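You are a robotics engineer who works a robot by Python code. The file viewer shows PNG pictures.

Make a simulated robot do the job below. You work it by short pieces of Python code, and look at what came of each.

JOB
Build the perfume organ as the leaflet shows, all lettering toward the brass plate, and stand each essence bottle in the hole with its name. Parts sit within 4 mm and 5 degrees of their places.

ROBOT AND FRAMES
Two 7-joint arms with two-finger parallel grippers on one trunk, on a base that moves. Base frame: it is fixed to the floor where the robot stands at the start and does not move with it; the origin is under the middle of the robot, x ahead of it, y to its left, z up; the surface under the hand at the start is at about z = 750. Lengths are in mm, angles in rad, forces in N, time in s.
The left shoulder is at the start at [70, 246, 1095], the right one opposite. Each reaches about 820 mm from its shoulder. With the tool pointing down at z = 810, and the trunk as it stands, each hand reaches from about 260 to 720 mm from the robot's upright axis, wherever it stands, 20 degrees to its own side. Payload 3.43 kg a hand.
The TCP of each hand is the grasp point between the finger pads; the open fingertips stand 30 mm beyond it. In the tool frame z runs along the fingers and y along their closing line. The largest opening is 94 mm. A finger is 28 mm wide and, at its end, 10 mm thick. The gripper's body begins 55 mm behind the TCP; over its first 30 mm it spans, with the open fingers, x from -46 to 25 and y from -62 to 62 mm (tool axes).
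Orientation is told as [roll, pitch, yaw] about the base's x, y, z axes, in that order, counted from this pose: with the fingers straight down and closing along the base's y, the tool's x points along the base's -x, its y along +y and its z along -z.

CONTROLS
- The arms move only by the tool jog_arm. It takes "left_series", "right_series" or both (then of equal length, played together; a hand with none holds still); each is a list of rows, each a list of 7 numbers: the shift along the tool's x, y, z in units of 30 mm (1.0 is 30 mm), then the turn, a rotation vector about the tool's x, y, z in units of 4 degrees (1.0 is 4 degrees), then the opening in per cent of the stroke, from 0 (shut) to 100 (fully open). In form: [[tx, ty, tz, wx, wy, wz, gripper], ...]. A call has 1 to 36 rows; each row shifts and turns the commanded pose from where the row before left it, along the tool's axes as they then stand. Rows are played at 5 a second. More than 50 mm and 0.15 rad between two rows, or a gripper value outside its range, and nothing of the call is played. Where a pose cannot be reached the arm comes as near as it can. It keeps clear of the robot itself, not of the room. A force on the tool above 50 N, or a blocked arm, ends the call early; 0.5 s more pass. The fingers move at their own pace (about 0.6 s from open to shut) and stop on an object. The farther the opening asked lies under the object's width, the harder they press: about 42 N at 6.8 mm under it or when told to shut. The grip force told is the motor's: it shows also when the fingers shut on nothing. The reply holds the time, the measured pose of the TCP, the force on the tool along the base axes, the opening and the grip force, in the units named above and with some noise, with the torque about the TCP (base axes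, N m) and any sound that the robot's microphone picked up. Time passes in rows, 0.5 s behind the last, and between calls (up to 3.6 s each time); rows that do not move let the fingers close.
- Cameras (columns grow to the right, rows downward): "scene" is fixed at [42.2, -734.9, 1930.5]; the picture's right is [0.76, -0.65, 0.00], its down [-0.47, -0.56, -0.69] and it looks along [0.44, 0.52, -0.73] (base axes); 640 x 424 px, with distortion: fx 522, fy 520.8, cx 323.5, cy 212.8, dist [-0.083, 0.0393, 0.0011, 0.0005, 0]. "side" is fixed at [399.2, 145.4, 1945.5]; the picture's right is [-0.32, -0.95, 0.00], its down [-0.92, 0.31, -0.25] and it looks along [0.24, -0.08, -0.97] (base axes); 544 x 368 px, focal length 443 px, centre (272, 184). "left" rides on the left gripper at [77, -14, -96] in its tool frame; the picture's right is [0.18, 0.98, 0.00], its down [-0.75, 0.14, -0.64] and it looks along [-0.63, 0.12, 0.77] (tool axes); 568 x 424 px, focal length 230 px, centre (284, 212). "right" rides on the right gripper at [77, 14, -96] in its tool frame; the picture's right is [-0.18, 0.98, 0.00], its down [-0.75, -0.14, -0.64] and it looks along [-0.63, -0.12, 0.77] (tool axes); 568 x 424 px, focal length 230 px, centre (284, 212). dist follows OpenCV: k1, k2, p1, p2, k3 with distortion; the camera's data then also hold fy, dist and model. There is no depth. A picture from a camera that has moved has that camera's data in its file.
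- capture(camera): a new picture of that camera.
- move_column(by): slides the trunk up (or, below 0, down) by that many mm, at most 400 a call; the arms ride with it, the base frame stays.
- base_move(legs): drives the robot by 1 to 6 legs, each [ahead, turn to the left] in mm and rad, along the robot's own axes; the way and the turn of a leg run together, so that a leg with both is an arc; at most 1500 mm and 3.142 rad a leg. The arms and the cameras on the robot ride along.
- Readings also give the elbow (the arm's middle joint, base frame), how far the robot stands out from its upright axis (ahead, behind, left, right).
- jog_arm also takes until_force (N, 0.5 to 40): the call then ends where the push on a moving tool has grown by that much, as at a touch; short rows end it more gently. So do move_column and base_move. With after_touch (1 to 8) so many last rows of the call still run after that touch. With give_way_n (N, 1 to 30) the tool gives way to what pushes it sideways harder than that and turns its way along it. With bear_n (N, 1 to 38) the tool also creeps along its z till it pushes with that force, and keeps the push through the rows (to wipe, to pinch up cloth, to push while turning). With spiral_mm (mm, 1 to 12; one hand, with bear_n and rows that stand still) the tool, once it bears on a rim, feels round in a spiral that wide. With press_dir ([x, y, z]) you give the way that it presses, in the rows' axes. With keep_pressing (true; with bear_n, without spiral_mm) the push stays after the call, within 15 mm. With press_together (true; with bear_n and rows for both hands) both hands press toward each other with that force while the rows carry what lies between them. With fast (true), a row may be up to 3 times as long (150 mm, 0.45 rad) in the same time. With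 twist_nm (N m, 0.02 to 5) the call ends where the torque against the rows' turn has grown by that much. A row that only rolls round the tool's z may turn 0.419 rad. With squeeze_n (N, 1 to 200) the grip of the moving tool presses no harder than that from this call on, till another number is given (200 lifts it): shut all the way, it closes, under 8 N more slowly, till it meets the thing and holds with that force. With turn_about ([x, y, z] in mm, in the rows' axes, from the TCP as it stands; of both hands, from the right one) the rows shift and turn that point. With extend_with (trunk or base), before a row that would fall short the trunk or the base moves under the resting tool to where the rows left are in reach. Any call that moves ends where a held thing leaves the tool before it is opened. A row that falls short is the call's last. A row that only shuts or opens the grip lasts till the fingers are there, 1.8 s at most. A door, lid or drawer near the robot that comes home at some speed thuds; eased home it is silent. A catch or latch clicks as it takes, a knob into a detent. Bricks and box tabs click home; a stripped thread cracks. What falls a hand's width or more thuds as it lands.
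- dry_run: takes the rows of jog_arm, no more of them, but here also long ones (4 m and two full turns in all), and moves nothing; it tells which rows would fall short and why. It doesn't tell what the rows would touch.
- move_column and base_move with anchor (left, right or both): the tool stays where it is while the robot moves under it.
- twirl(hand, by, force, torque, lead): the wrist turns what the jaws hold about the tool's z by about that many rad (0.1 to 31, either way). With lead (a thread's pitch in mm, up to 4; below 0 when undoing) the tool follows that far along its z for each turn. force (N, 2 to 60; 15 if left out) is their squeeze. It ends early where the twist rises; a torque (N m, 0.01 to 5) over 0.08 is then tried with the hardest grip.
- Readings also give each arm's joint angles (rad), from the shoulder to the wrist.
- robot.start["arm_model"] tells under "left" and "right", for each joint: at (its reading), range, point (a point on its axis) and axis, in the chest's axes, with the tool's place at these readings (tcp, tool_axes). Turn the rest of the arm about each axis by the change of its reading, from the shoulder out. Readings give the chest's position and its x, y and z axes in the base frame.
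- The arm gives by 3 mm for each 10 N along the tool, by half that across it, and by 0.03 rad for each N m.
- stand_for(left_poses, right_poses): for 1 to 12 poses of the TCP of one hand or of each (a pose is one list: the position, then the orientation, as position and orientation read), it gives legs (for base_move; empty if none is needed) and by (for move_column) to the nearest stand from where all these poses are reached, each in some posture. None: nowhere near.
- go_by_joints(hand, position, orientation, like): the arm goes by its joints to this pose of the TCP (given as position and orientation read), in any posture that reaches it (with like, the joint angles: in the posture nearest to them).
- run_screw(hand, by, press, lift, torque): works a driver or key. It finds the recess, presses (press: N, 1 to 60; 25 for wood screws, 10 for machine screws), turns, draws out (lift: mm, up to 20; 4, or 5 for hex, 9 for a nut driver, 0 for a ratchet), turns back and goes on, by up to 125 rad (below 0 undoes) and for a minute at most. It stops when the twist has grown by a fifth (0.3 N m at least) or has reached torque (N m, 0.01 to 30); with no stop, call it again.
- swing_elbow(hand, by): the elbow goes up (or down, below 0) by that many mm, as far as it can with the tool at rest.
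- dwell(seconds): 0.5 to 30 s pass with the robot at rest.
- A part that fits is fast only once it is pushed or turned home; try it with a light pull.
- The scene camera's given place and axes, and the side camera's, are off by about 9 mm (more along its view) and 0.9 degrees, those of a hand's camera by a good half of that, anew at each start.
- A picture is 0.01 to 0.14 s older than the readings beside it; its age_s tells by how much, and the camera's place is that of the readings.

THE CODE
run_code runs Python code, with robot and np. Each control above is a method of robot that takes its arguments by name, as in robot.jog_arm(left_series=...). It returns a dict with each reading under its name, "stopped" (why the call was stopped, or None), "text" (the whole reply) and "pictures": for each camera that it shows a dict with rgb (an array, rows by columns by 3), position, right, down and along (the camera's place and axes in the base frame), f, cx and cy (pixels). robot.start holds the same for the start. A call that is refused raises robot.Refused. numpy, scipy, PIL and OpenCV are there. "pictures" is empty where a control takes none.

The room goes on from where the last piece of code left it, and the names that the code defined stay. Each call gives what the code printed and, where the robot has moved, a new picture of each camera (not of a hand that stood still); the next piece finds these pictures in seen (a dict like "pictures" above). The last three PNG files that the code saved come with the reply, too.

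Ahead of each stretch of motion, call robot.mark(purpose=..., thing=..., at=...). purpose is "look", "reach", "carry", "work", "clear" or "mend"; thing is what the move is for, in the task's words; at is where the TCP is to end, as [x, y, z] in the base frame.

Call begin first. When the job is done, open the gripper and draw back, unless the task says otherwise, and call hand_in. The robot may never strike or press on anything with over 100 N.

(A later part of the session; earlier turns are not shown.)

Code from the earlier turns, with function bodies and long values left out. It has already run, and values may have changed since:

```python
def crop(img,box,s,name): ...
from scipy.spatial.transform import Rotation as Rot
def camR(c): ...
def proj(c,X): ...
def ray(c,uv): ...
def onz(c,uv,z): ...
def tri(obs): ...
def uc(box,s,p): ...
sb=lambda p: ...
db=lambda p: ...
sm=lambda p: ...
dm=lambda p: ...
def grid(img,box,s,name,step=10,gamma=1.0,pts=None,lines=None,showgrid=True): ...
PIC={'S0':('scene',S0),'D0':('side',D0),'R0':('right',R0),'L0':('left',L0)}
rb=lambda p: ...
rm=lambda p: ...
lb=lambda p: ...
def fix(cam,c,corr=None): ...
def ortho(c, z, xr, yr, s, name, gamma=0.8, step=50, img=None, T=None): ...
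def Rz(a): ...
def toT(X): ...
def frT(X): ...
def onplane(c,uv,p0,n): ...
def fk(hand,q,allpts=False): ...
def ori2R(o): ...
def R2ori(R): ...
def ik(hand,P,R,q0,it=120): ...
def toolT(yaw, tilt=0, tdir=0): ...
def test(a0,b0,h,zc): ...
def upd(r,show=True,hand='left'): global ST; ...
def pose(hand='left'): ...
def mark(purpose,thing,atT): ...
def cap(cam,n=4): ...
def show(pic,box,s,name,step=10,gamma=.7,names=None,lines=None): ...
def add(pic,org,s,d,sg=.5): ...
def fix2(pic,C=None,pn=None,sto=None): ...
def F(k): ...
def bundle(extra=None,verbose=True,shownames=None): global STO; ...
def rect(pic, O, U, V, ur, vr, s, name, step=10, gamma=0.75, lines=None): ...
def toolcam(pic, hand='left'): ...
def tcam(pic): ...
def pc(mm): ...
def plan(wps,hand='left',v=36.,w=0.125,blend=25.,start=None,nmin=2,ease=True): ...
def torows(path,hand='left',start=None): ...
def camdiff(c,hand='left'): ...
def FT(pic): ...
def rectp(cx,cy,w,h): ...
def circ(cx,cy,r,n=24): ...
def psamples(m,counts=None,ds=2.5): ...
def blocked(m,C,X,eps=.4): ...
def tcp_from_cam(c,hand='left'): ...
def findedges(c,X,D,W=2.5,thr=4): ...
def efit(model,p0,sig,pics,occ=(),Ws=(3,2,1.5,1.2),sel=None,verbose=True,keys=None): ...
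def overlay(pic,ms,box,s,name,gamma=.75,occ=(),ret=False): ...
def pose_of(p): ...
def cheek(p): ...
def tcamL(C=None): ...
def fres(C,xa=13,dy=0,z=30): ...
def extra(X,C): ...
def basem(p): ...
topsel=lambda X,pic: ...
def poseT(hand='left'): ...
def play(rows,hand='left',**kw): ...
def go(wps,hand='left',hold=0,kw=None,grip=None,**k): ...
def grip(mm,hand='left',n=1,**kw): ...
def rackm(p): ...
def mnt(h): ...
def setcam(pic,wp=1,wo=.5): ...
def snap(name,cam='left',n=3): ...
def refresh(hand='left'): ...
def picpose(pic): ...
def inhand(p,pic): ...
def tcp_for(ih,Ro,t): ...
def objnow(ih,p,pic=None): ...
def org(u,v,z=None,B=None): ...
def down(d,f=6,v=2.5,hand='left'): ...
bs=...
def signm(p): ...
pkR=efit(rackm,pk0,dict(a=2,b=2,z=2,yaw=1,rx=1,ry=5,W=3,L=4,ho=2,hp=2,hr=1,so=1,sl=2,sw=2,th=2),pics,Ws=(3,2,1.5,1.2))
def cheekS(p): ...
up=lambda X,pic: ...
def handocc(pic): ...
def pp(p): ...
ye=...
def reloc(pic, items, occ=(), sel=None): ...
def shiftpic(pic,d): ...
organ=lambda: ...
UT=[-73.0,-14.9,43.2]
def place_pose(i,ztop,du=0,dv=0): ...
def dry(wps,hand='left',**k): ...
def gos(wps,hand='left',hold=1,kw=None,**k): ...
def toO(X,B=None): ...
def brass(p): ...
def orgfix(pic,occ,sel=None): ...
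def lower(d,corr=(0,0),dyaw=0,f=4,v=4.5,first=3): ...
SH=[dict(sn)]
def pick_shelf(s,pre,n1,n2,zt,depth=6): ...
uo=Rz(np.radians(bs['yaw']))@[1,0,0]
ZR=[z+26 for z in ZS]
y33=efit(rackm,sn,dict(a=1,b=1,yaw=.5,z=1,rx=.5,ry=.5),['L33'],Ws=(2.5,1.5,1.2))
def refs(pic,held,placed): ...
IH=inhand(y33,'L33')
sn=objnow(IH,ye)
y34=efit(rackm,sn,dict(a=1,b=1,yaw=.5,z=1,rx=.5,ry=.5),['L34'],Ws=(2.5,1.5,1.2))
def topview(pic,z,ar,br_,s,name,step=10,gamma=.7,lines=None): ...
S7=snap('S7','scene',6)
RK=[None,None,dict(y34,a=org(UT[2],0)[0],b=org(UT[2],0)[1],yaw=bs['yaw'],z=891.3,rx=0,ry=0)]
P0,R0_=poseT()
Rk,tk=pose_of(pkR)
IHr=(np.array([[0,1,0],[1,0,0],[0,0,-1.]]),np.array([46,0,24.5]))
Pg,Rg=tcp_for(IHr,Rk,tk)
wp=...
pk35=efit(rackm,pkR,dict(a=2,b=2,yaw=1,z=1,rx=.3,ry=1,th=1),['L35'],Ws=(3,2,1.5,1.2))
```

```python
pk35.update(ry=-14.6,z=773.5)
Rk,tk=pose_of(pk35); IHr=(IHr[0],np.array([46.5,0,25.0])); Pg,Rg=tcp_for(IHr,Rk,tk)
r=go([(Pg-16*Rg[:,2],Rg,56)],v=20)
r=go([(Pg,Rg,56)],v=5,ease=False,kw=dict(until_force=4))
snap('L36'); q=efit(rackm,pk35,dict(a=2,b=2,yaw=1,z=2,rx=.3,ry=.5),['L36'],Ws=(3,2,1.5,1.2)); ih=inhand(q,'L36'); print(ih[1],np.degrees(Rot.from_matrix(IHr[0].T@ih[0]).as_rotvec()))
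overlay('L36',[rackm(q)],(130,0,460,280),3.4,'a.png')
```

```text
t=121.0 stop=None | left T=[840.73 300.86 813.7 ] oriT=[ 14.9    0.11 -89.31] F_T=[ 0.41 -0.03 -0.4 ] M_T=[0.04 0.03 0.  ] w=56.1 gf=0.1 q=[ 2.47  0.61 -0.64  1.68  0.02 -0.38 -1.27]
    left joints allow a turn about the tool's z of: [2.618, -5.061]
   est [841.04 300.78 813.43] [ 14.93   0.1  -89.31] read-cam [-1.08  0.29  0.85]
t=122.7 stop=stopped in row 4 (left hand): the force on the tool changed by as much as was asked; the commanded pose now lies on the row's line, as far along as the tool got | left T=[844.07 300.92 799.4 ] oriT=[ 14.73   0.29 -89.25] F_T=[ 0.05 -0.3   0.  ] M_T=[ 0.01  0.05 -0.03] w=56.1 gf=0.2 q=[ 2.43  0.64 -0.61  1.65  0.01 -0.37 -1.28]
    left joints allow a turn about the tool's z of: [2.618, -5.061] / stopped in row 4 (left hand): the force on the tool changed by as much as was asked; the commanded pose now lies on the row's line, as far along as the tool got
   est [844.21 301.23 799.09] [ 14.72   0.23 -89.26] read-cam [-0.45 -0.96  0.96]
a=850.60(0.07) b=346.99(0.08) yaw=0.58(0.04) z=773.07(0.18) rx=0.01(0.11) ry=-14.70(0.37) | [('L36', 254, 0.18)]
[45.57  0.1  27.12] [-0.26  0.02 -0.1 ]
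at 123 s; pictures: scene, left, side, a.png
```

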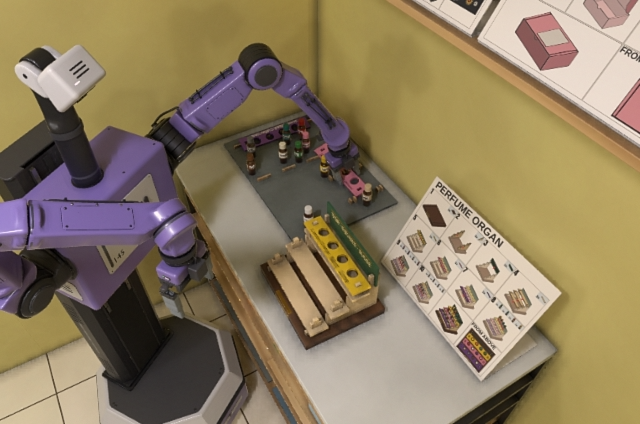

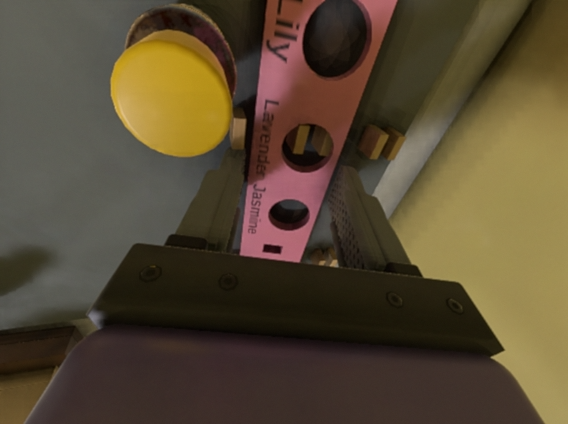

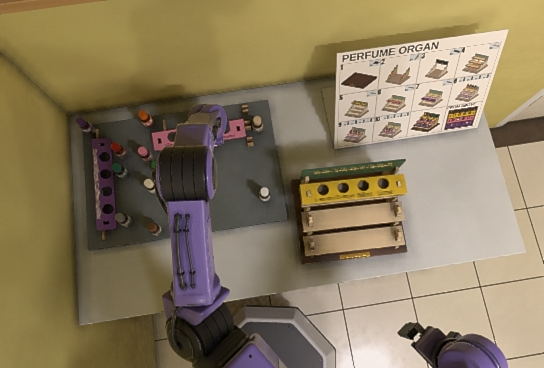

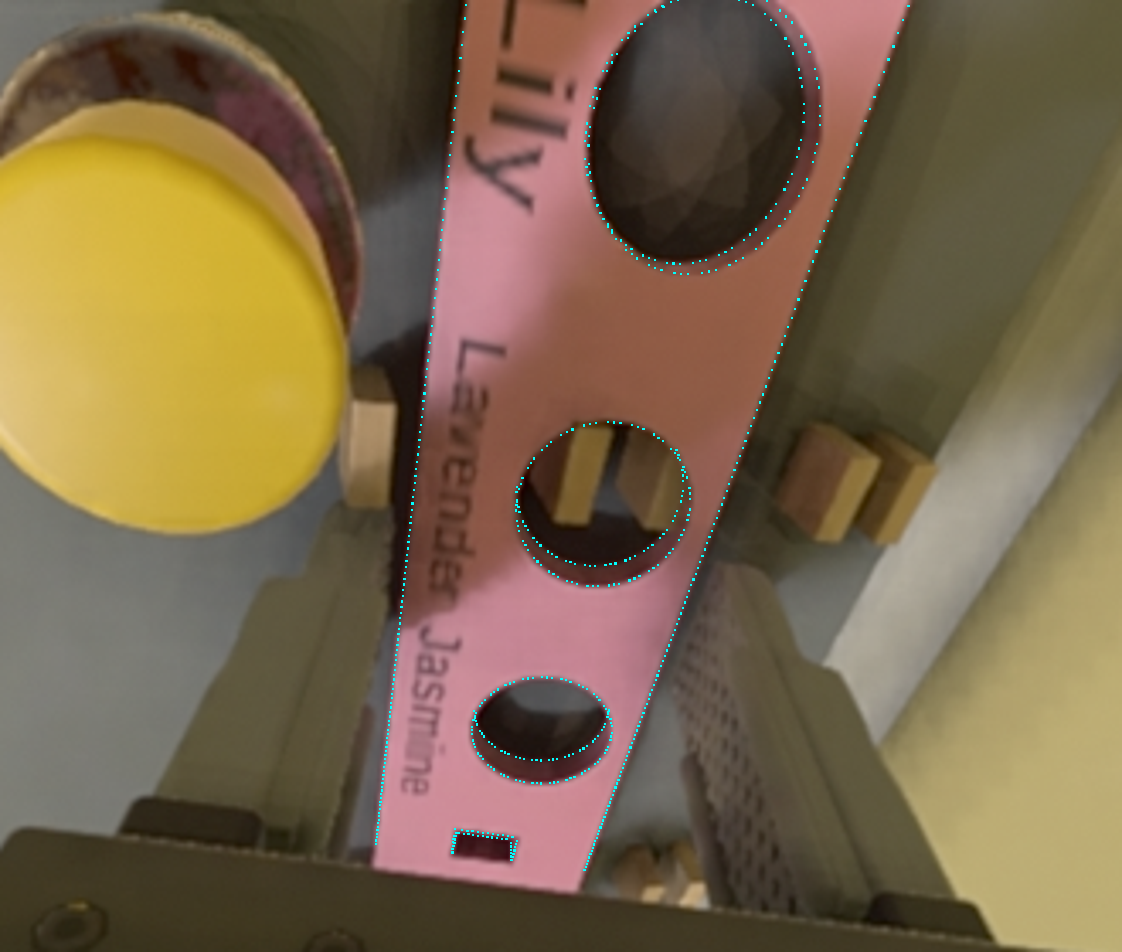

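```python
r=play([[0,0,0.8/30,0,0,0,pc(52)],[0,0,0.8/30,0,0,0,pc(51.5)],[0,0,0,0,0,0,0]])
snap('L37'); q=efit(rackm,q,dict(a=2,b=2,yaw=1,z=2,rx=.3,ry=.5),['L37'],Ws=(3,2,1.5,1.2)); IH=inhand(q,'L37'); print(IH[1],np.degrees(Rot.from_matrix(IHr[0].T@IH[0]).as_rotvec()))
overlay('L37',[rackm(q)],(130,0,460,280),3,'a.png')
```

```text
t=124.2 stop=None | left T=[844.48 300.89 799.  ] oriT=[ 14.73   0.11 -89.31] F_T=[-0.23  0.77  2.8 ] M_T=[-0.03  0.05  0.  ] w=49.0 gf=41.4 q=[ 2.42  0.64 -0.61  1.65  0.01 -0.37 -1.28]
    left joints allow a turn about the tool's z of: [2.618, -5.061]
   est [844.61 301.14 798.77] [ 14.7    0.17 -89.28] read-cam [-0.44 -0.94  0.84]
a=850.91(0.07) b=347.07(0.09) yaw=0.75(0.05) z=773.30(0.19) rx=-0.09(0.12) ry=-14.67(0.36) | [('L37', 208, 0.18)]
[45.78  0.15 26.52] [-0.24  0.04  0.08]
at 124 s; pictures: scene, left, side, a.png
```

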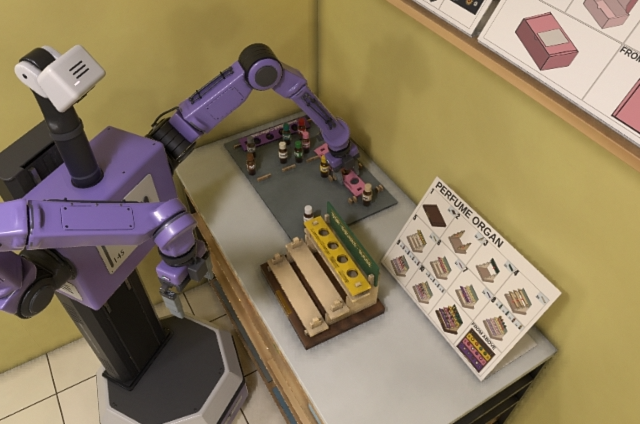

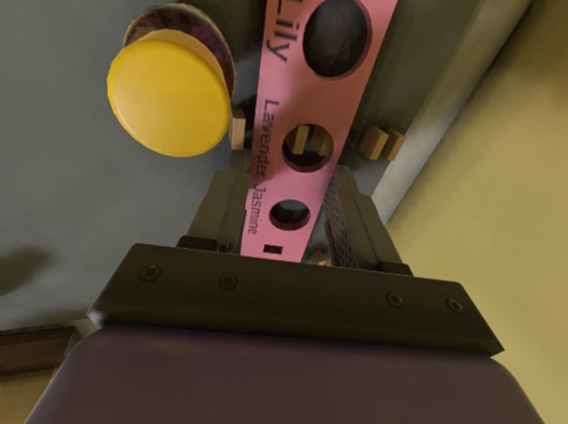

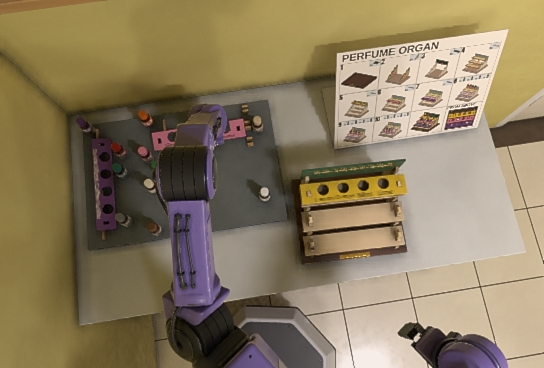

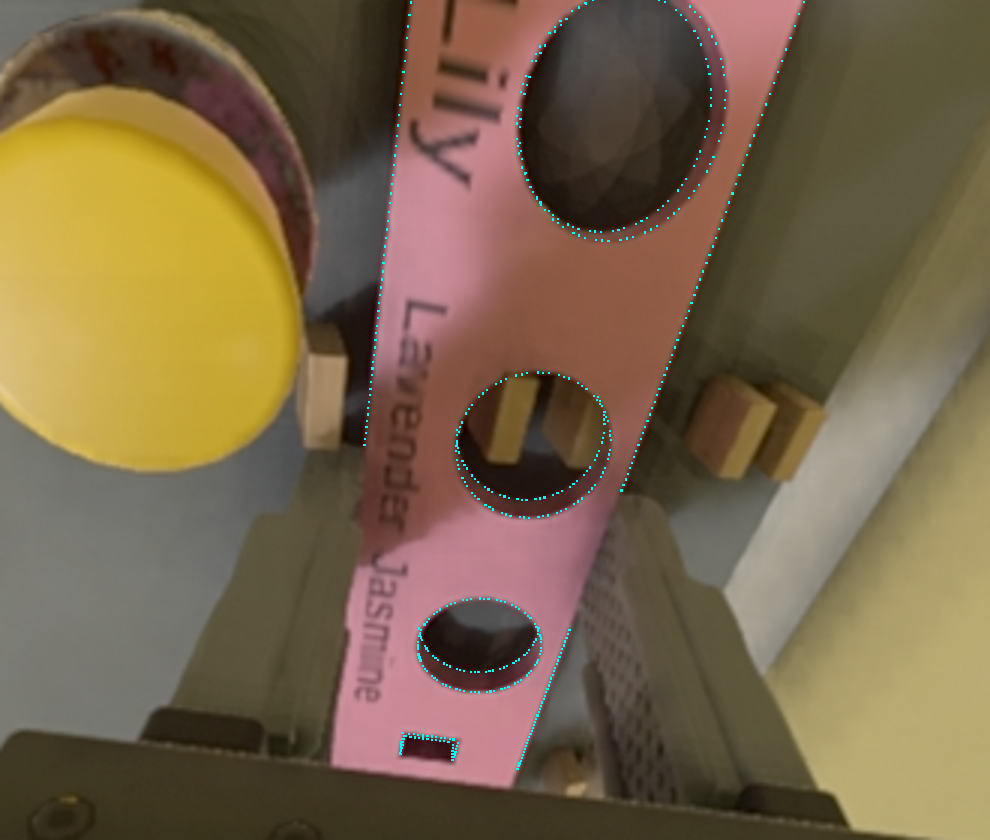

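```python
P0,R0_=poseT()
def rack_pose(i,s,h,phi,v=0,th=7.5):
    Ro_=Rz(np.radians(bs['yaw']))@Rot.from_euler('y',np.radians(-phi)).as_matrix()
    return tcp_for(IH,Ro_,org(UT[i]+s,v,ZR[i]+h)+Ro_@[0,0,th])
ZR=[813.6,848.6,883.6]
mark('carry','pink rack onto the middle tenons',rack_pose(1,0,8,12)[0])
r=go([(P0+[0,0,30],R0_)],v=14)
snap('L38'); q=efit(rackm,objnow(IH,q,'L38'),dict(a=2,b=2,yaw=1,z=2,rx=1,ry=1),['L38'],Ws=(3,2,1.5,1.2)); ih=inhand(q,'L38'); print(ih[1],np.degrees(Rot.from_matrix(IHr[0].T@ih[0]).as_rotvec()))
```

```text
t=125.6 stop=None | left T=[843.42 301.11 826.6 ] oriT=[ 14.73   0.17 -89.31] F_T=[ 0.07 -1.    1.2 ] M_T=[-0.06 -0.03  0.02] w=49.0 gf=41.6 q=[ 2.5   0.59 -0.65  1.68  0.02 -0.42 -1.26]
    left joints allow a turn about the tool's z of: [2.618, -5.061]
   est [843.6  301.58 826.8 ] [ 14.75   0.18 -89.29] read-cam [-0.65 -1.6  -0.67]
a=849.98(0.07) b=347.43(0.08) yaw=0.69(0.05) z=800.94(0.20) rx=-0.33(0.13) ry=-15.41(0.52) | [('L38', 201, 0.18)]
[45.68  0.1  26.91] [-0.51 -0.66  0.02]
at 126 s; pictures: scene, left, side
```

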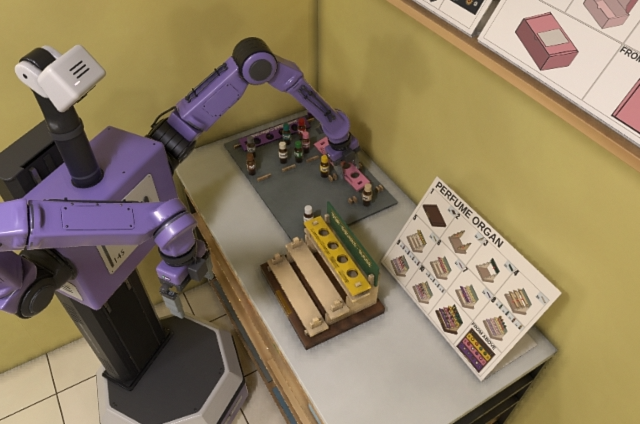

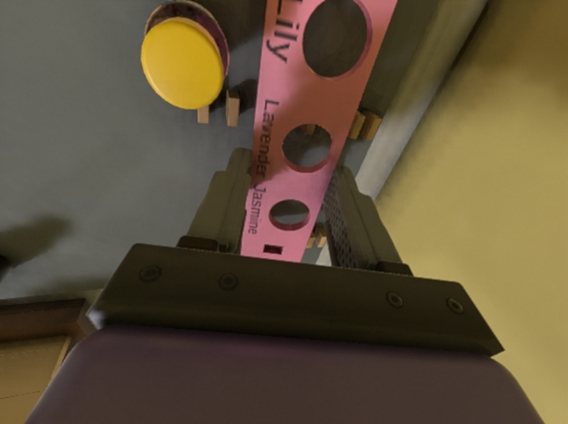

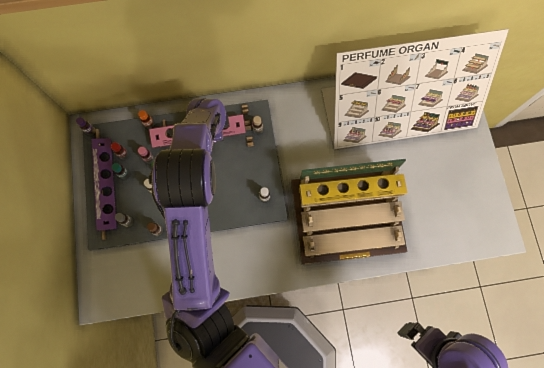

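```python
IH=(ih[0],ih[1]); pk=dict(q,th=7.5)
Pp,Rp=rack_pose(1,-6,25,12); Pf,_=rack_pose(1,0,8,12); print(Pp,Pf,np.degrees(R2ori(Rp)))
P0,R0_=poseT()
wp=[(P0+[0,0,85],R0_),((720,265,955),Rp),((600,205,962),Rp),((570,40,962),Rp),(rack_pose(1,-16,62,12)[0]+[0,8,0],Rp),(Pp,Rp)]
print(dry(wp+[(Pf,Rp)],v=28,blend=20))
r=gos(wp,v=28,blend=20)
snap('L39'); sn=objnow(IH,pk,'L39'); print(pp(sn))
p39=efit(rackm,sn,dict(a=1,b=1,yaw=.5,z=1,rx=.5,ry=.7),['L39'],Ws=(2.5,1.5,1.2))
ih=inhand(p39,'L39'); print(ih[1],np.degrees(Rot.from_matrix(IHr[0].T@ih[0]).as_rotvec()))
RK[2].update(th=7.5)
refs('L39',p39,SH+[RK[2]])
def rackstate(p,i,off=(0,0,0)):
    R,t=pose_of(p); o=toO(t+R@[0,0,-7.5]-np.asarray(off)); print('s,v,h',o-[UT[i],0,ZR[i]],'dyaw',round(p['yaw']-bs['yaw'],2),'rx',round(p['rx'],2),'phi',round(-p['ry'],2)); return o-[UT[i],0,ZR[i]]
rackstate(p39,1)
overlay('L39',[rackm(p39),basem(bs),rackm(RK[2])]+[rackm(s) for s in SH]+organ(),(100,0,568,280),2.8,'a.png',gamma=.7)
```

```text
[528.61 -68.26 906.9 ] [534.6  -68.51 889.9 ] [ 11.34   0.51 -92.26]
dry 27 left hand would fall short: row 14, 15, 16, 17 (row 14: the arm would meet the robot's body; short by 12.0 mm and 0.0 rad; another posture of the arm reaches the last pose; with extend_with the robot looks for a place from which the rows are in reach)
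False
dry 27 left hand would fall short: row 14, 15, 16, 17, 18, 19, 20, 21, 22, 23, 24 (row 14: the arm would meet the robot's body; short by 5.0 mm and 0.0 rad; another posture of the arm reaches the last pose; with extend_with the robot looks for a place from which the rows are in reach)
Traceback (most recent call last):
  File "code67", line 7, in <module>
    r=gos(wp,v=28,blend=20)
  File "code48", line 7, in gos
    assert dry(wps,hand,**k),'not in reach'
           ~~~^^^^^^^^^^^^^^
AssertionError: not in reach
at 126 s; pictures: scene, side
```

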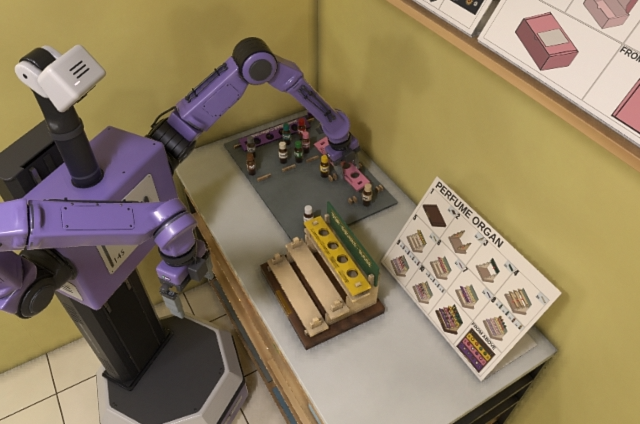

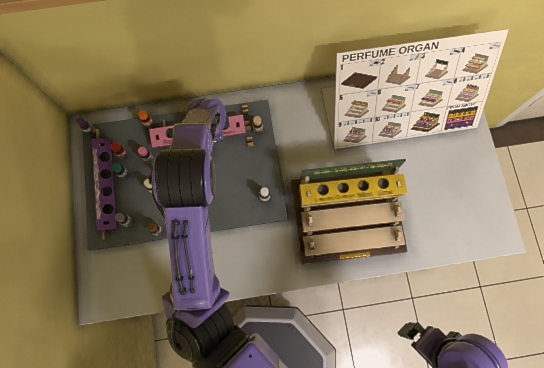

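```python
Ru=rack_pose(1,0,0,0)[1]; R6=rack_pose(1,0,0,6)[1]
cands=[[(P0+[0,0,85],R0_),((720,265,955),R6),((605,205,958),Ru),((575,30,958),Ru),((548,-55,952),R6),(rack_pose(1,-14,52,12)[0],Rp),(Pp,Rp)],
[(P0+[0,0,85],R0_),((730,200,995),Rp),((630,40,995),Rp),((560,-55,980),Rp),(rack_pose(1,-16,62,12)[0],Rp),(Pp,Rp)]]
for wp in cands:
    dry(wp,v=28,blend=20); dry(wp+[(Pf,Rp)],v=28,blend=20)
```

```text
dry 27 every row is in reach
dry 27 every row is in reach
dry 26 every row is in reach
dry 27 every row is in reach
at 126 s; pictures: scene, side
```

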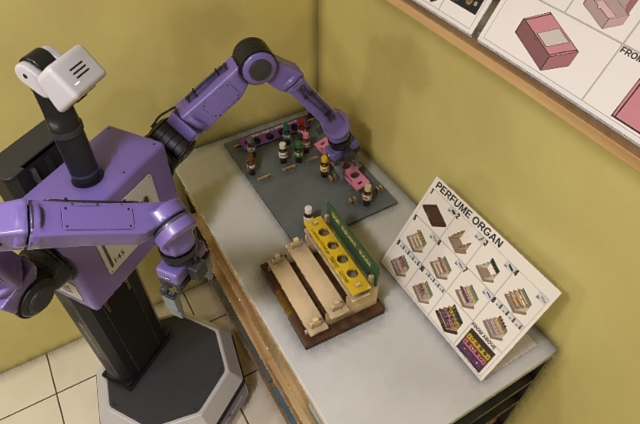

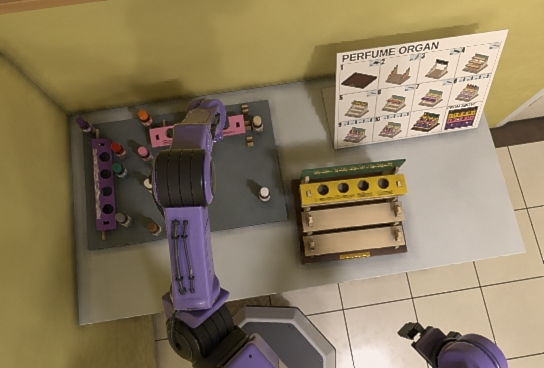

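```python
r=gos(cands[1],v=28,blend=20)
snap('L39'); sn=objnow(IH,pk,'L39'); print(pp(sn))
p39=efit(rackm,sn,dict(a=1,b=1,yaw=.5,z=1,rx=.5,ry=.7),['L39'],Ws=(2.5,1.5,1.2))
ih=inhand(p39,'L39'); print(ih[1],np.degrees(Rot.from_matrix(IHr[0].T@ih[0]).as_rotvec()))
RK[2].update(th=7.5)
refs('L39',p39,SH+[RK[2]])
def rackstate(p,i,off=(0,0,0)):
    R,t=pose_of(p); o=toO(t+R@[0,0,-7.5]-np.asarray(off)); print('s,v,h',o-[UT[i],0,ZR[i]],'dyaw',round(p['yaw']-bs['yaw'],2),'rx',round(p['rx'],2),'phi',round(-p['ry'],2)); return o-[UT[i],0,ZR[i]]
rackstate(p39,1)
overlay('L39',[rackm(p39),basem(bs),rackm(RK[2])]+[rackm(s) for s in SH]+organ(),(100,0,568,280),2.8,'a.png',gamma=.7)
```

```text
dry 26 every row is in reach
t=131.1 stop=None | left T=[527.76 -68.96 910.5 ] oriT=[ 10.89   0.34 -92.52] F_T=[-0.74 -1.04 -0.2 ] M_T=[-0.01  0.03 -0.02] w=49.0 gf=41.7 q=[ 2.56 -0.19  0.18  1.76  0.03 -0.83 -0.02]
    left joints allow a turn about the tool's z of: [3.84, -0.349]
   est [527.75 -68.93 910.25] [ 10.9    0.32 -92.44] read-cam [-0.07 -0.13  0.78]
{'a': 534.89, 'b': -23.36, 'z': 884.1, 'rx': -0.19, 'ry': -11.56, 'yaw': -2.48}
a=534.79(0.06) b=-23.47(0.09) yaw=-2.46(0.05) z=884.13(0.19) rx=-0.28(0.13) ry=-11.47(0.44) | [('L39', 199, 0.18)]
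[45.56  0.02 26.87] [-0.6  -0.56  0.04]
  ref 0 106 seen-known 1.19 0.0 -0.14
  ref 1 48 seen-known 1.02 0.0 -0.11
  ref 2 78 seen-known 0.4 0.0 -0.07
  ref 3 136 seen-known 1.35 -0.18 -0.23
  brass db -0.03 10
  cheek du,dv 0.83 -0.25 56
s,v,h [-7.05 -0.95 28.18] dyaw -0.12 rx -0.28 phi 11.47
at 131 s; pictures: scene, left, side, a.png
```

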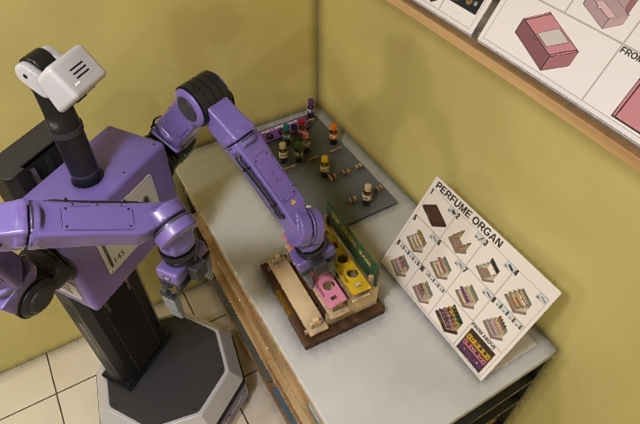

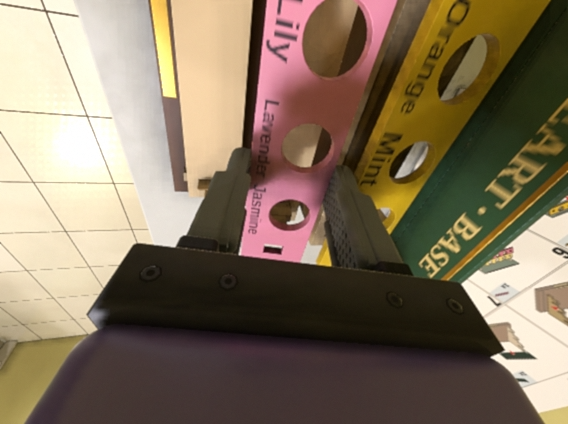

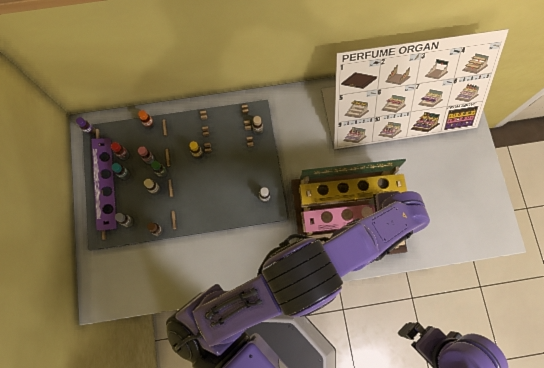

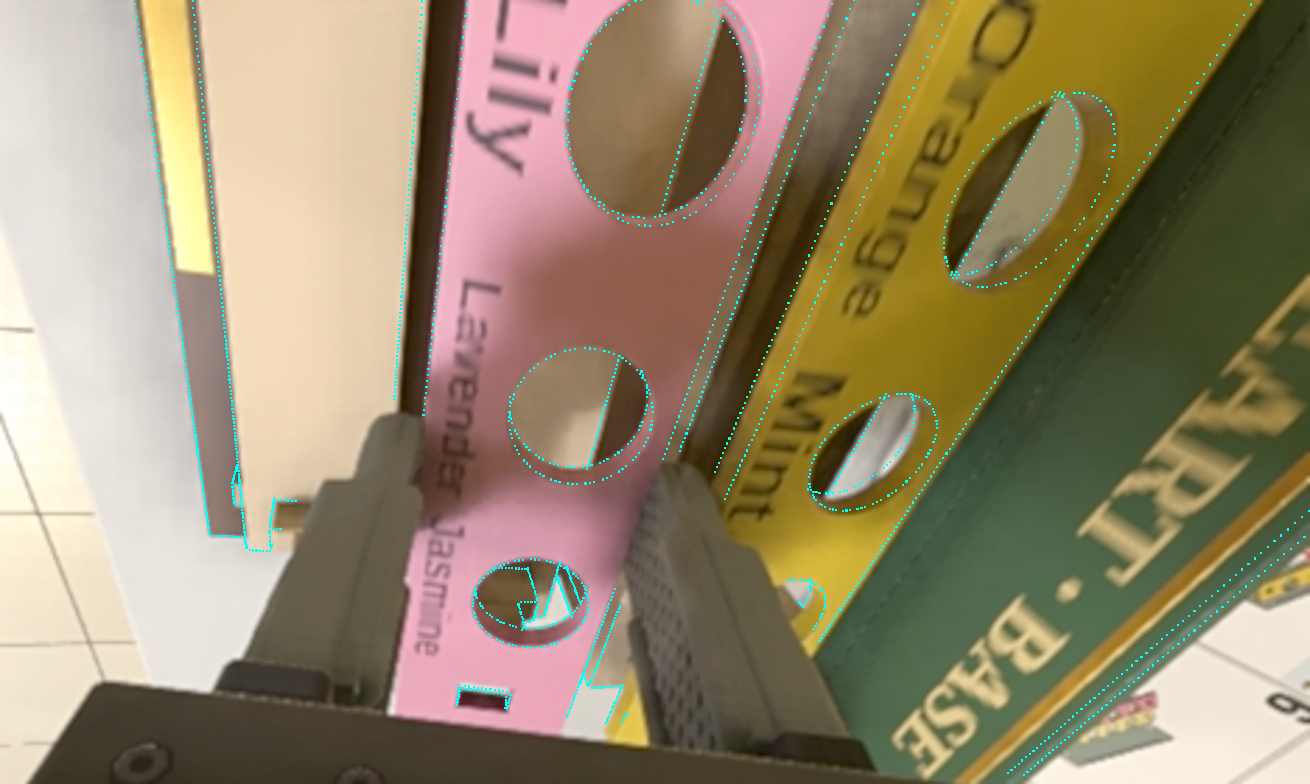

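```python
IH=inhand(p39,'L39'); OFF=np.array([0.9,-0.2,0])
def rp(i,s,h,phi): 
    P,R=rack_pose(i,s,h,phi); return (P+OFF,R)
wp=[rp(1,-3,20,11.6),rp(1,-.6,15.5,11.6),rp(1,0,12,11.6),rp(1,0,7.5,11.6)]
r=go(wp,v=3.5,blend=0,ease=False,kw=dict(until_force=3))
snap('L40'); sn=objnow(IH,pk,'L40')
p40=efit(rackm,sn,dict(a=1,b=1,yaw=.5,z=1,rx=.5,ry=.7),['L40'],Ws=(2.5,1.5,1.2))
ih=inhand(p40,'L40'); print(ih[1],np.degrees(Rot.from_matrix(IHr[0].T@ih[0]).as_rotvec()))
refs('L40',p40,SH+[RK[2]]); rackstate(p40,1)
overlay('L40',[rackm(p40),basem(bs),rackm(RK[2])]+[rackm(s) for s in SH]+organ(),(200,130,400,275),6,'a.png',gamma=.7)
snap('S9','scene',4); overlay('S9',[rackm(p40),rackm(RK[2])]+organ(),(290,270,380,345),13,'b.png')
```

```text
t=133.4 stop=stopped in row 7 (left hand): the force on the tool changed by as much as was asked; the commanded pose now lies on the row's line, as far along as the tool got | left T=[536.03 -68.06 889.5 ] oriT=[ 11.23   0.8  -92.63] F_T=[ 0.4  -0.54  0.9 ] M_T=[ 0.01 -0.03 -0.03] w=49.0 gf=42.0 q=[ 2.5  -0.2   0.16  1.74  0.01 -0.79 -0.04]
    left joints allow a turn about the tool's z of: [3.84, -0.349] / stopped in row 7 (left hand): the force on the tool changed by as much as was asked; the commanded pose now lies on the row's line, as far along as the tool got
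   est [536.36 -67.9  889.82] [ 11.2    0.78 -92.52] read-cam [-1.2  -0.53 -1.08]
a=543.87(0.07) b=-22.24(0.09) yaw=-2.73(0.05) z=863.70(0.19) rx=0.07(0.12) ry=-11.80(0.43) | [('L40', 204, 0.18)]
[45.6   0.19 27.3 ] [-0.73 -0.61 -0.05]
  ref 0 95 seen-known 0.46 0.0 -0.25
  ref 1 58 seen-known 0.79 0.0 0.04
  ref 2 59 seen-known 0.51 0.0 -0.06
  ref 3 108 seen-known 2.01 -0.83 -0.21
  brass db 0.18 10
  cheek du,dv -0.29 0.14 31
s,v,h [2.01 0.7  7.76] dyaw -0.39 rx 0.07 phi 11.8
at 133 s; pictures: scene, left, side, a.png, b.png
```

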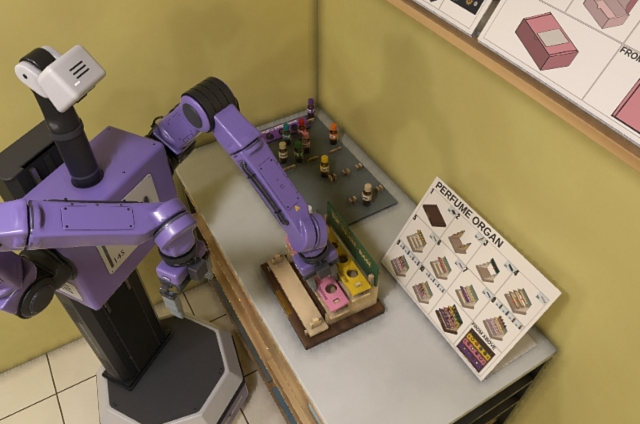

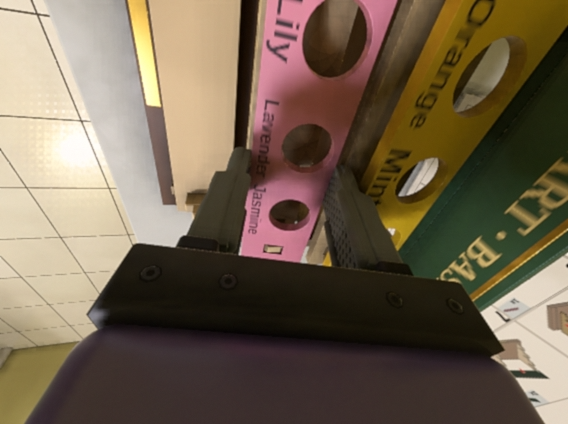

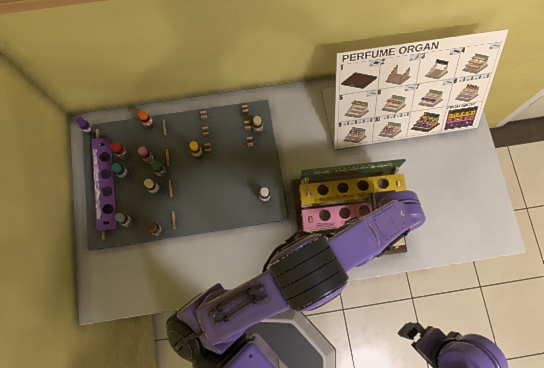

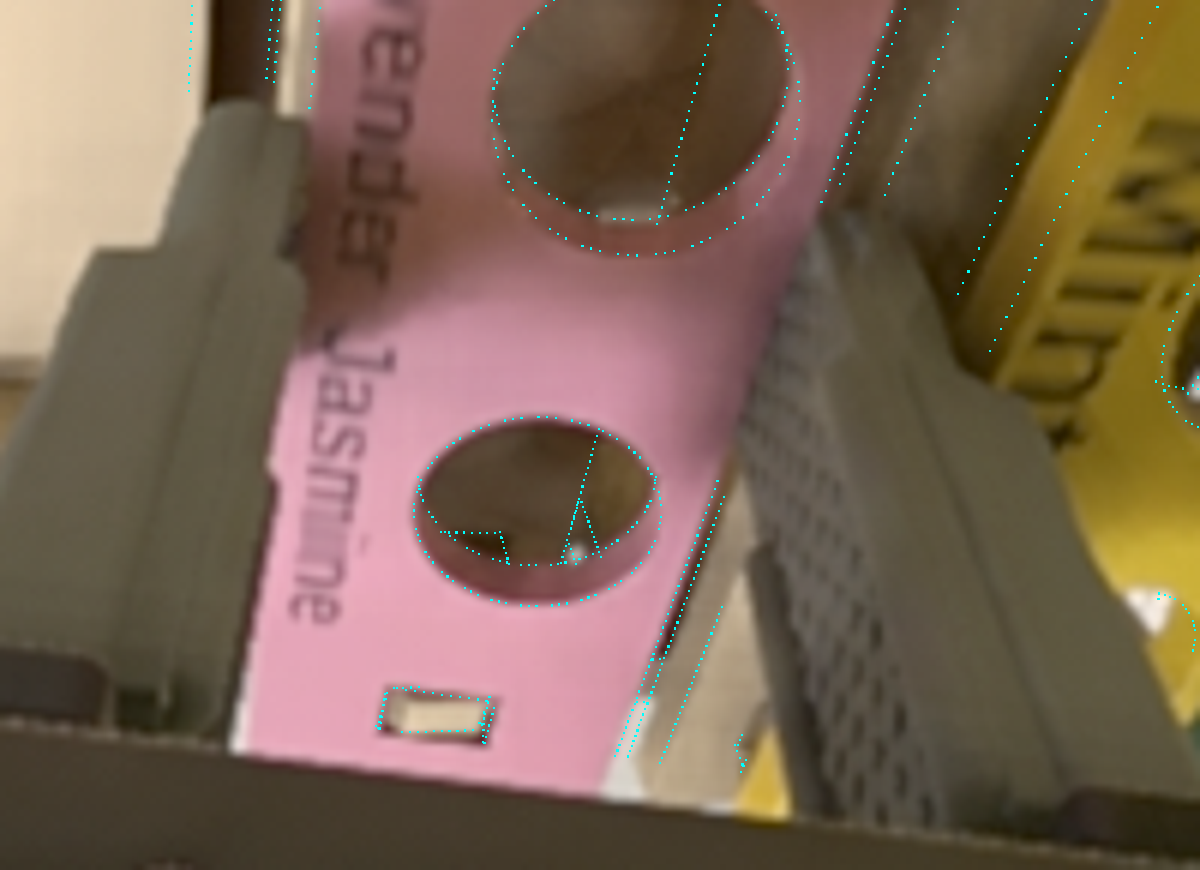

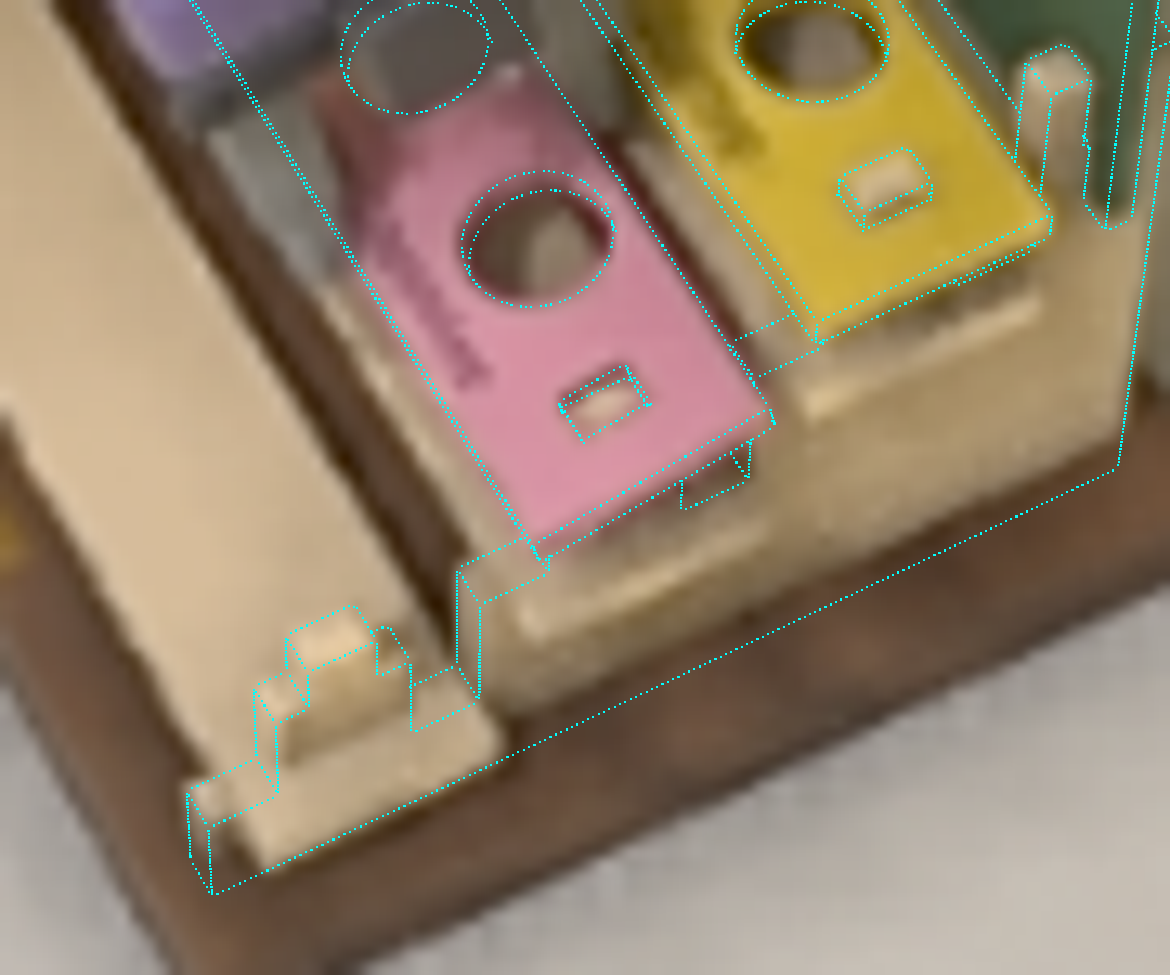

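```python
mark('clear','pink rack',poseT()[0]+[-18,0,60])
r=play([[0,-0.8/30,0,0,0,0,pc(54)],[0,0,0,0,0,0,pc(54)],[0,0,0,0,0,0,pc(54)]])
RK[1]=dict(pk,a=org(UT[1],0)[0],b=org(UT[1],0)[1],yaw=bs['yaw'],z=ZR[1]+7.5,rx=0,ry=0)
snap('L41'); snap('S10','scene',4)
overlay('L41',[rackm(RK[1]),rackm(RK[2])],(200,0,440,275),4,'a.png',gamma=.7); overlay('S10',[rackm(RK[1]),rackm(RK[2])]+organ(),(290,270,380,345),12,'b.png')
p41=efit(rackm,dict(RK[1],a=RK[1]['a']+1),dict(a=2,b=2,yaw=.5,z=4,rx=2,ry=8),['L41'],sel=topsel,Ws=(5,4,2.5,1.5,1.2)); rackstate(p41,1)
```

```text
t=134.4 stop=None | left T=[535.95 -68.17 889.5 ] oriT=[ 11.12   0.86 -91.89] F_T=[0.21 0.54 0.1 ] M_T=[ 0.    0.04 -0.02] w=53.7 gf=0.1 q=[ 2.5  -0.2   0.16  1.74  0.01 -0.79 -0.03]
    left joints allow a turn about the tool's z of: [3.84, -0.349]
   est [536.07 -68.01 889.93] [ 11.19   0.81 -91.93] read-cam [-0.47 -0.42 -1.52]
a=541.74(0.15) b=-21.11(0.18) yaw=0.15(0.15) z=866.21(0.55) rx=3.76(0.22) ry=1.78(0.66) | [('L41', 181, 0.2)]
s,v,h [-1.95  2.21 10.13] dyaw 2.49 rx 3.76 phi -1.78
at 134 s; pictures: scene, left, side, a.png, b.png
```

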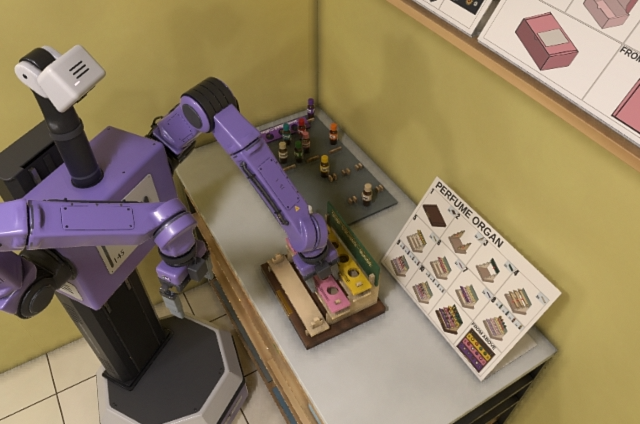

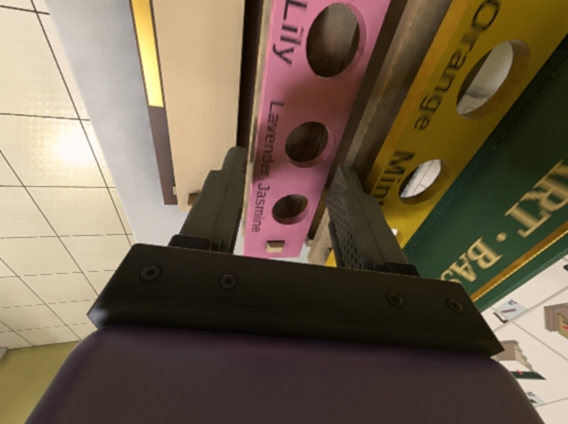

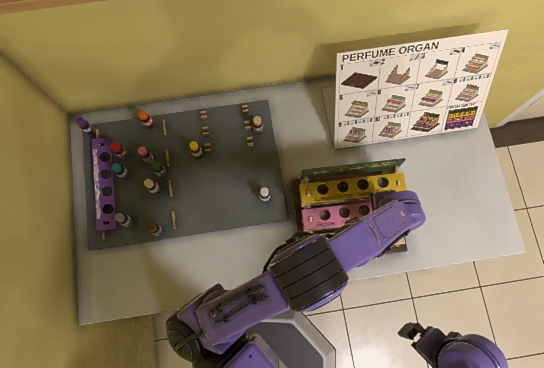

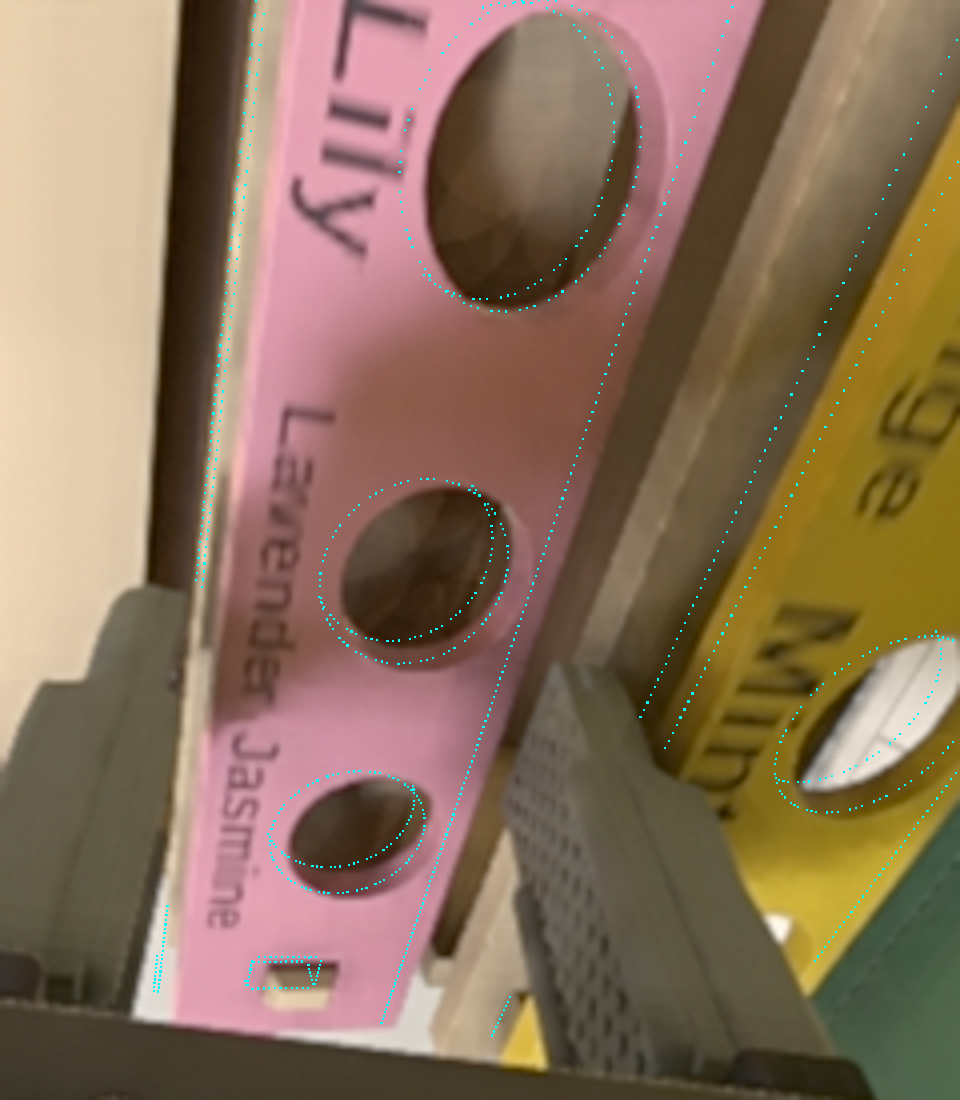

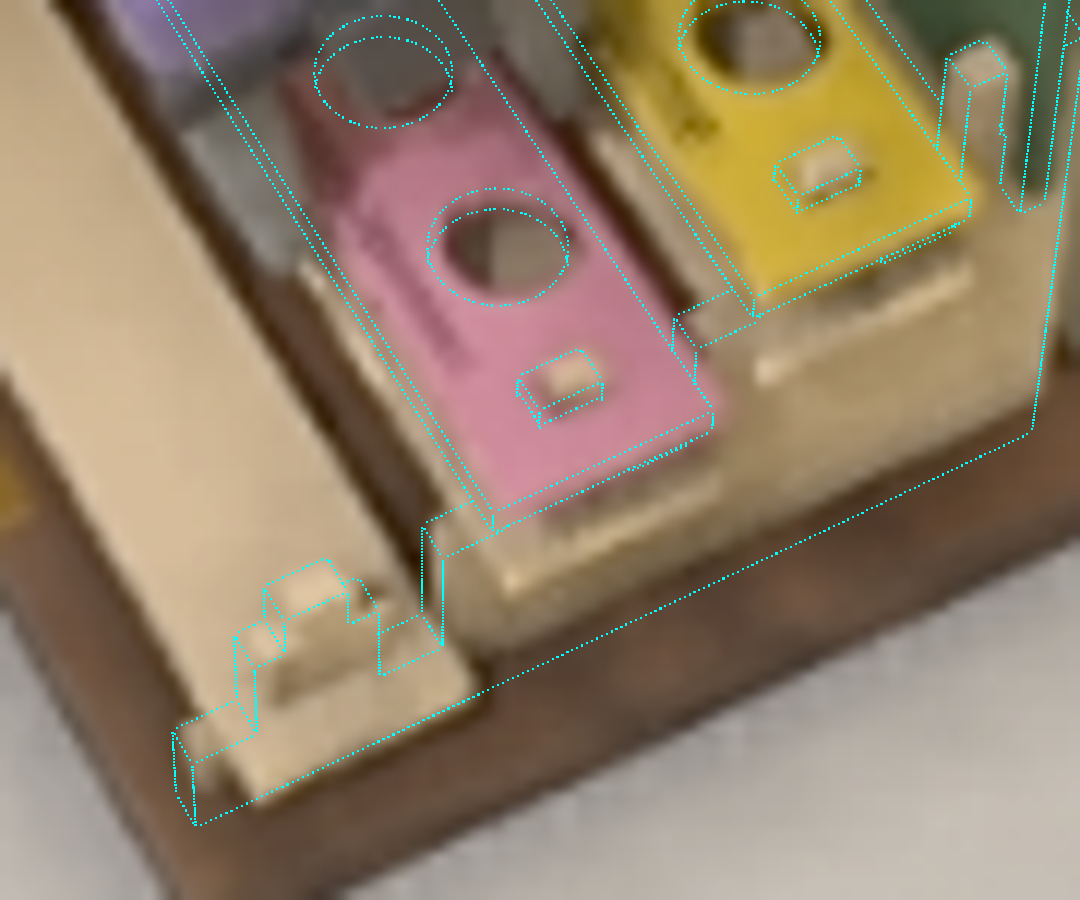

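```python
snap('D4','side',6); snap('S10','scene',8)
allm=lambda:organ()+[rackm(s) for s in SH]+[rackm(r_) for r_ in RK if r_]
for p in('S2','S8','S9','S10','D2','D4'):
    efit(basem,bs,dict(a=3,b=3,yaw=1),[p],sel=lambda X,pic:(np.abs(X[:,0])>114)|(np.abs(X[:,1])>139),occ=allm(),Ws=(2,1.5,1.2))
for p in('S8','S9','S10','L39','L40','L41'):
    efit(rackm,dict(RK[2],a=RK[2]['a']+(2.5 if p in('L41','S10') else 1)),dict(a=3,b=3,yaw=1,z=1),[p],sel=topsel,occ=organ(),Ws=(3,2,1.5,1.2))
for p in('L39','L40','L41'):
    efit(rackm,dict(SH[0],a=SH[0]['a']+1.5),dict(a=3,yaw=1),[p],sel=topsel,occ=[rackm(RK[1]),rackm(SH[1])],Ws=(3,2,1.5,1.2))
    efit(basem,dict(bs,a=bs['a']+1.5),dict(a=3,yaw=1),[p],sel=lambda X,pic:(X[:,2]>-.01)&(X[:,0]<-114)&(X[:,1]<-42),occ=allm(),Ws=(3,2,1.5,1.2))
a=np.hstack([PIC[p][1]['rgb'][255:355,255:390] for p in('S9','S10')]); grid(a,(0,0,270,100),5,'a.png',showgrid=False)
d=np.abs(PIC['S10'][1]['f32']-PIC['S9'][1]['f32']).mean(2); grid(np.dstack([d*6]*3),(240,190,400,360),6,'b.png',showgrid=False)
a=np.hstack([PIC[p][1]['rgb'][0:280,130:500] for p in('L40','L41')]); grid(a,(0,0,740,280),1.9,'c.png',showgrid=False)
```

```text
a=557.46(0.30) b=-23.82(0.35) yaw=-2.47(0.16) | [('S2', 431, 0.04)]
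a=557.76(0.30) b=-23.82(0.36) yaw=-2.42(0.16) | [('S8', 430, 0.05)]
a=557.82(0.30) b=-23.80(0.36) yaw=-2.43(0.16) | [('S9', 426, 0.05)]
a=559.25(0.30) b=-24.14(0.36) yaw=-2.28(0.16) | [('S10', 428, 0.05)]
a=557.98(0.28) b=-23.34(0.33) yaw=-2.59(0.16) | [('D2', 446, 0.11)]
a=559.19(0.43) b=-24.16(0.38) yaw=-2.14(0.20) | [('D4', 322, 0.1)]
a=600.96(0.61) b=-26.68(0.97) yaw=-2.36(0.21) z=891.75(1.26) | [('S8', 358, 0.13)]
a=601.57(0.54) b=-26.96(0.86) yaw=-2.70(0.25) z=891.38(0.98) | [('S9', 311, 0.1)]
a=603.71(0.54) b=-26.91(0.86) yaw=-2.31(0.24) z=891.44(1.00) | [('S10', 296, 0.1)]
a=601.23(0.22) b=-25.51(0.11) yaw=-2.58(0.07) z=892.58(0.20) | [('L39', 136, 0.08)]
a=601.84(0.27) b=-25.03(0.13) yaw=-2.53(0.09) z=892.50(0.21) | [('L40', 115, 0.08)]
a=603.66(0.26) b=-25.07(0.10) yaw=-2.11(0.09) z=892.68(0.20) | [('L41', 113, 0.07)]
a=486.51(0.06) yaw=-2.50(0.06) | [('L39', 109, 0.17)]
a=558.15(0.25) yaw=-2.32(0.16) | [('L39', 39, 0.06)]
a=487.26(0.05) yaw=-2.47(0.06) | [('L40', 106, 0.16)]
a=558.89(0.23) yaw=-2.34(0.15) | [('L40', 39, 0.08)]
a=486.91(0.08) yaw=-1.29(0.08) | [('L41', 91, 0.3)]
a=560.12(0.23) yaw=-1.99(0.15) | [('L41', 39, 0.06)]
at 134 s; pictures: a.png, b.png, c.png
```

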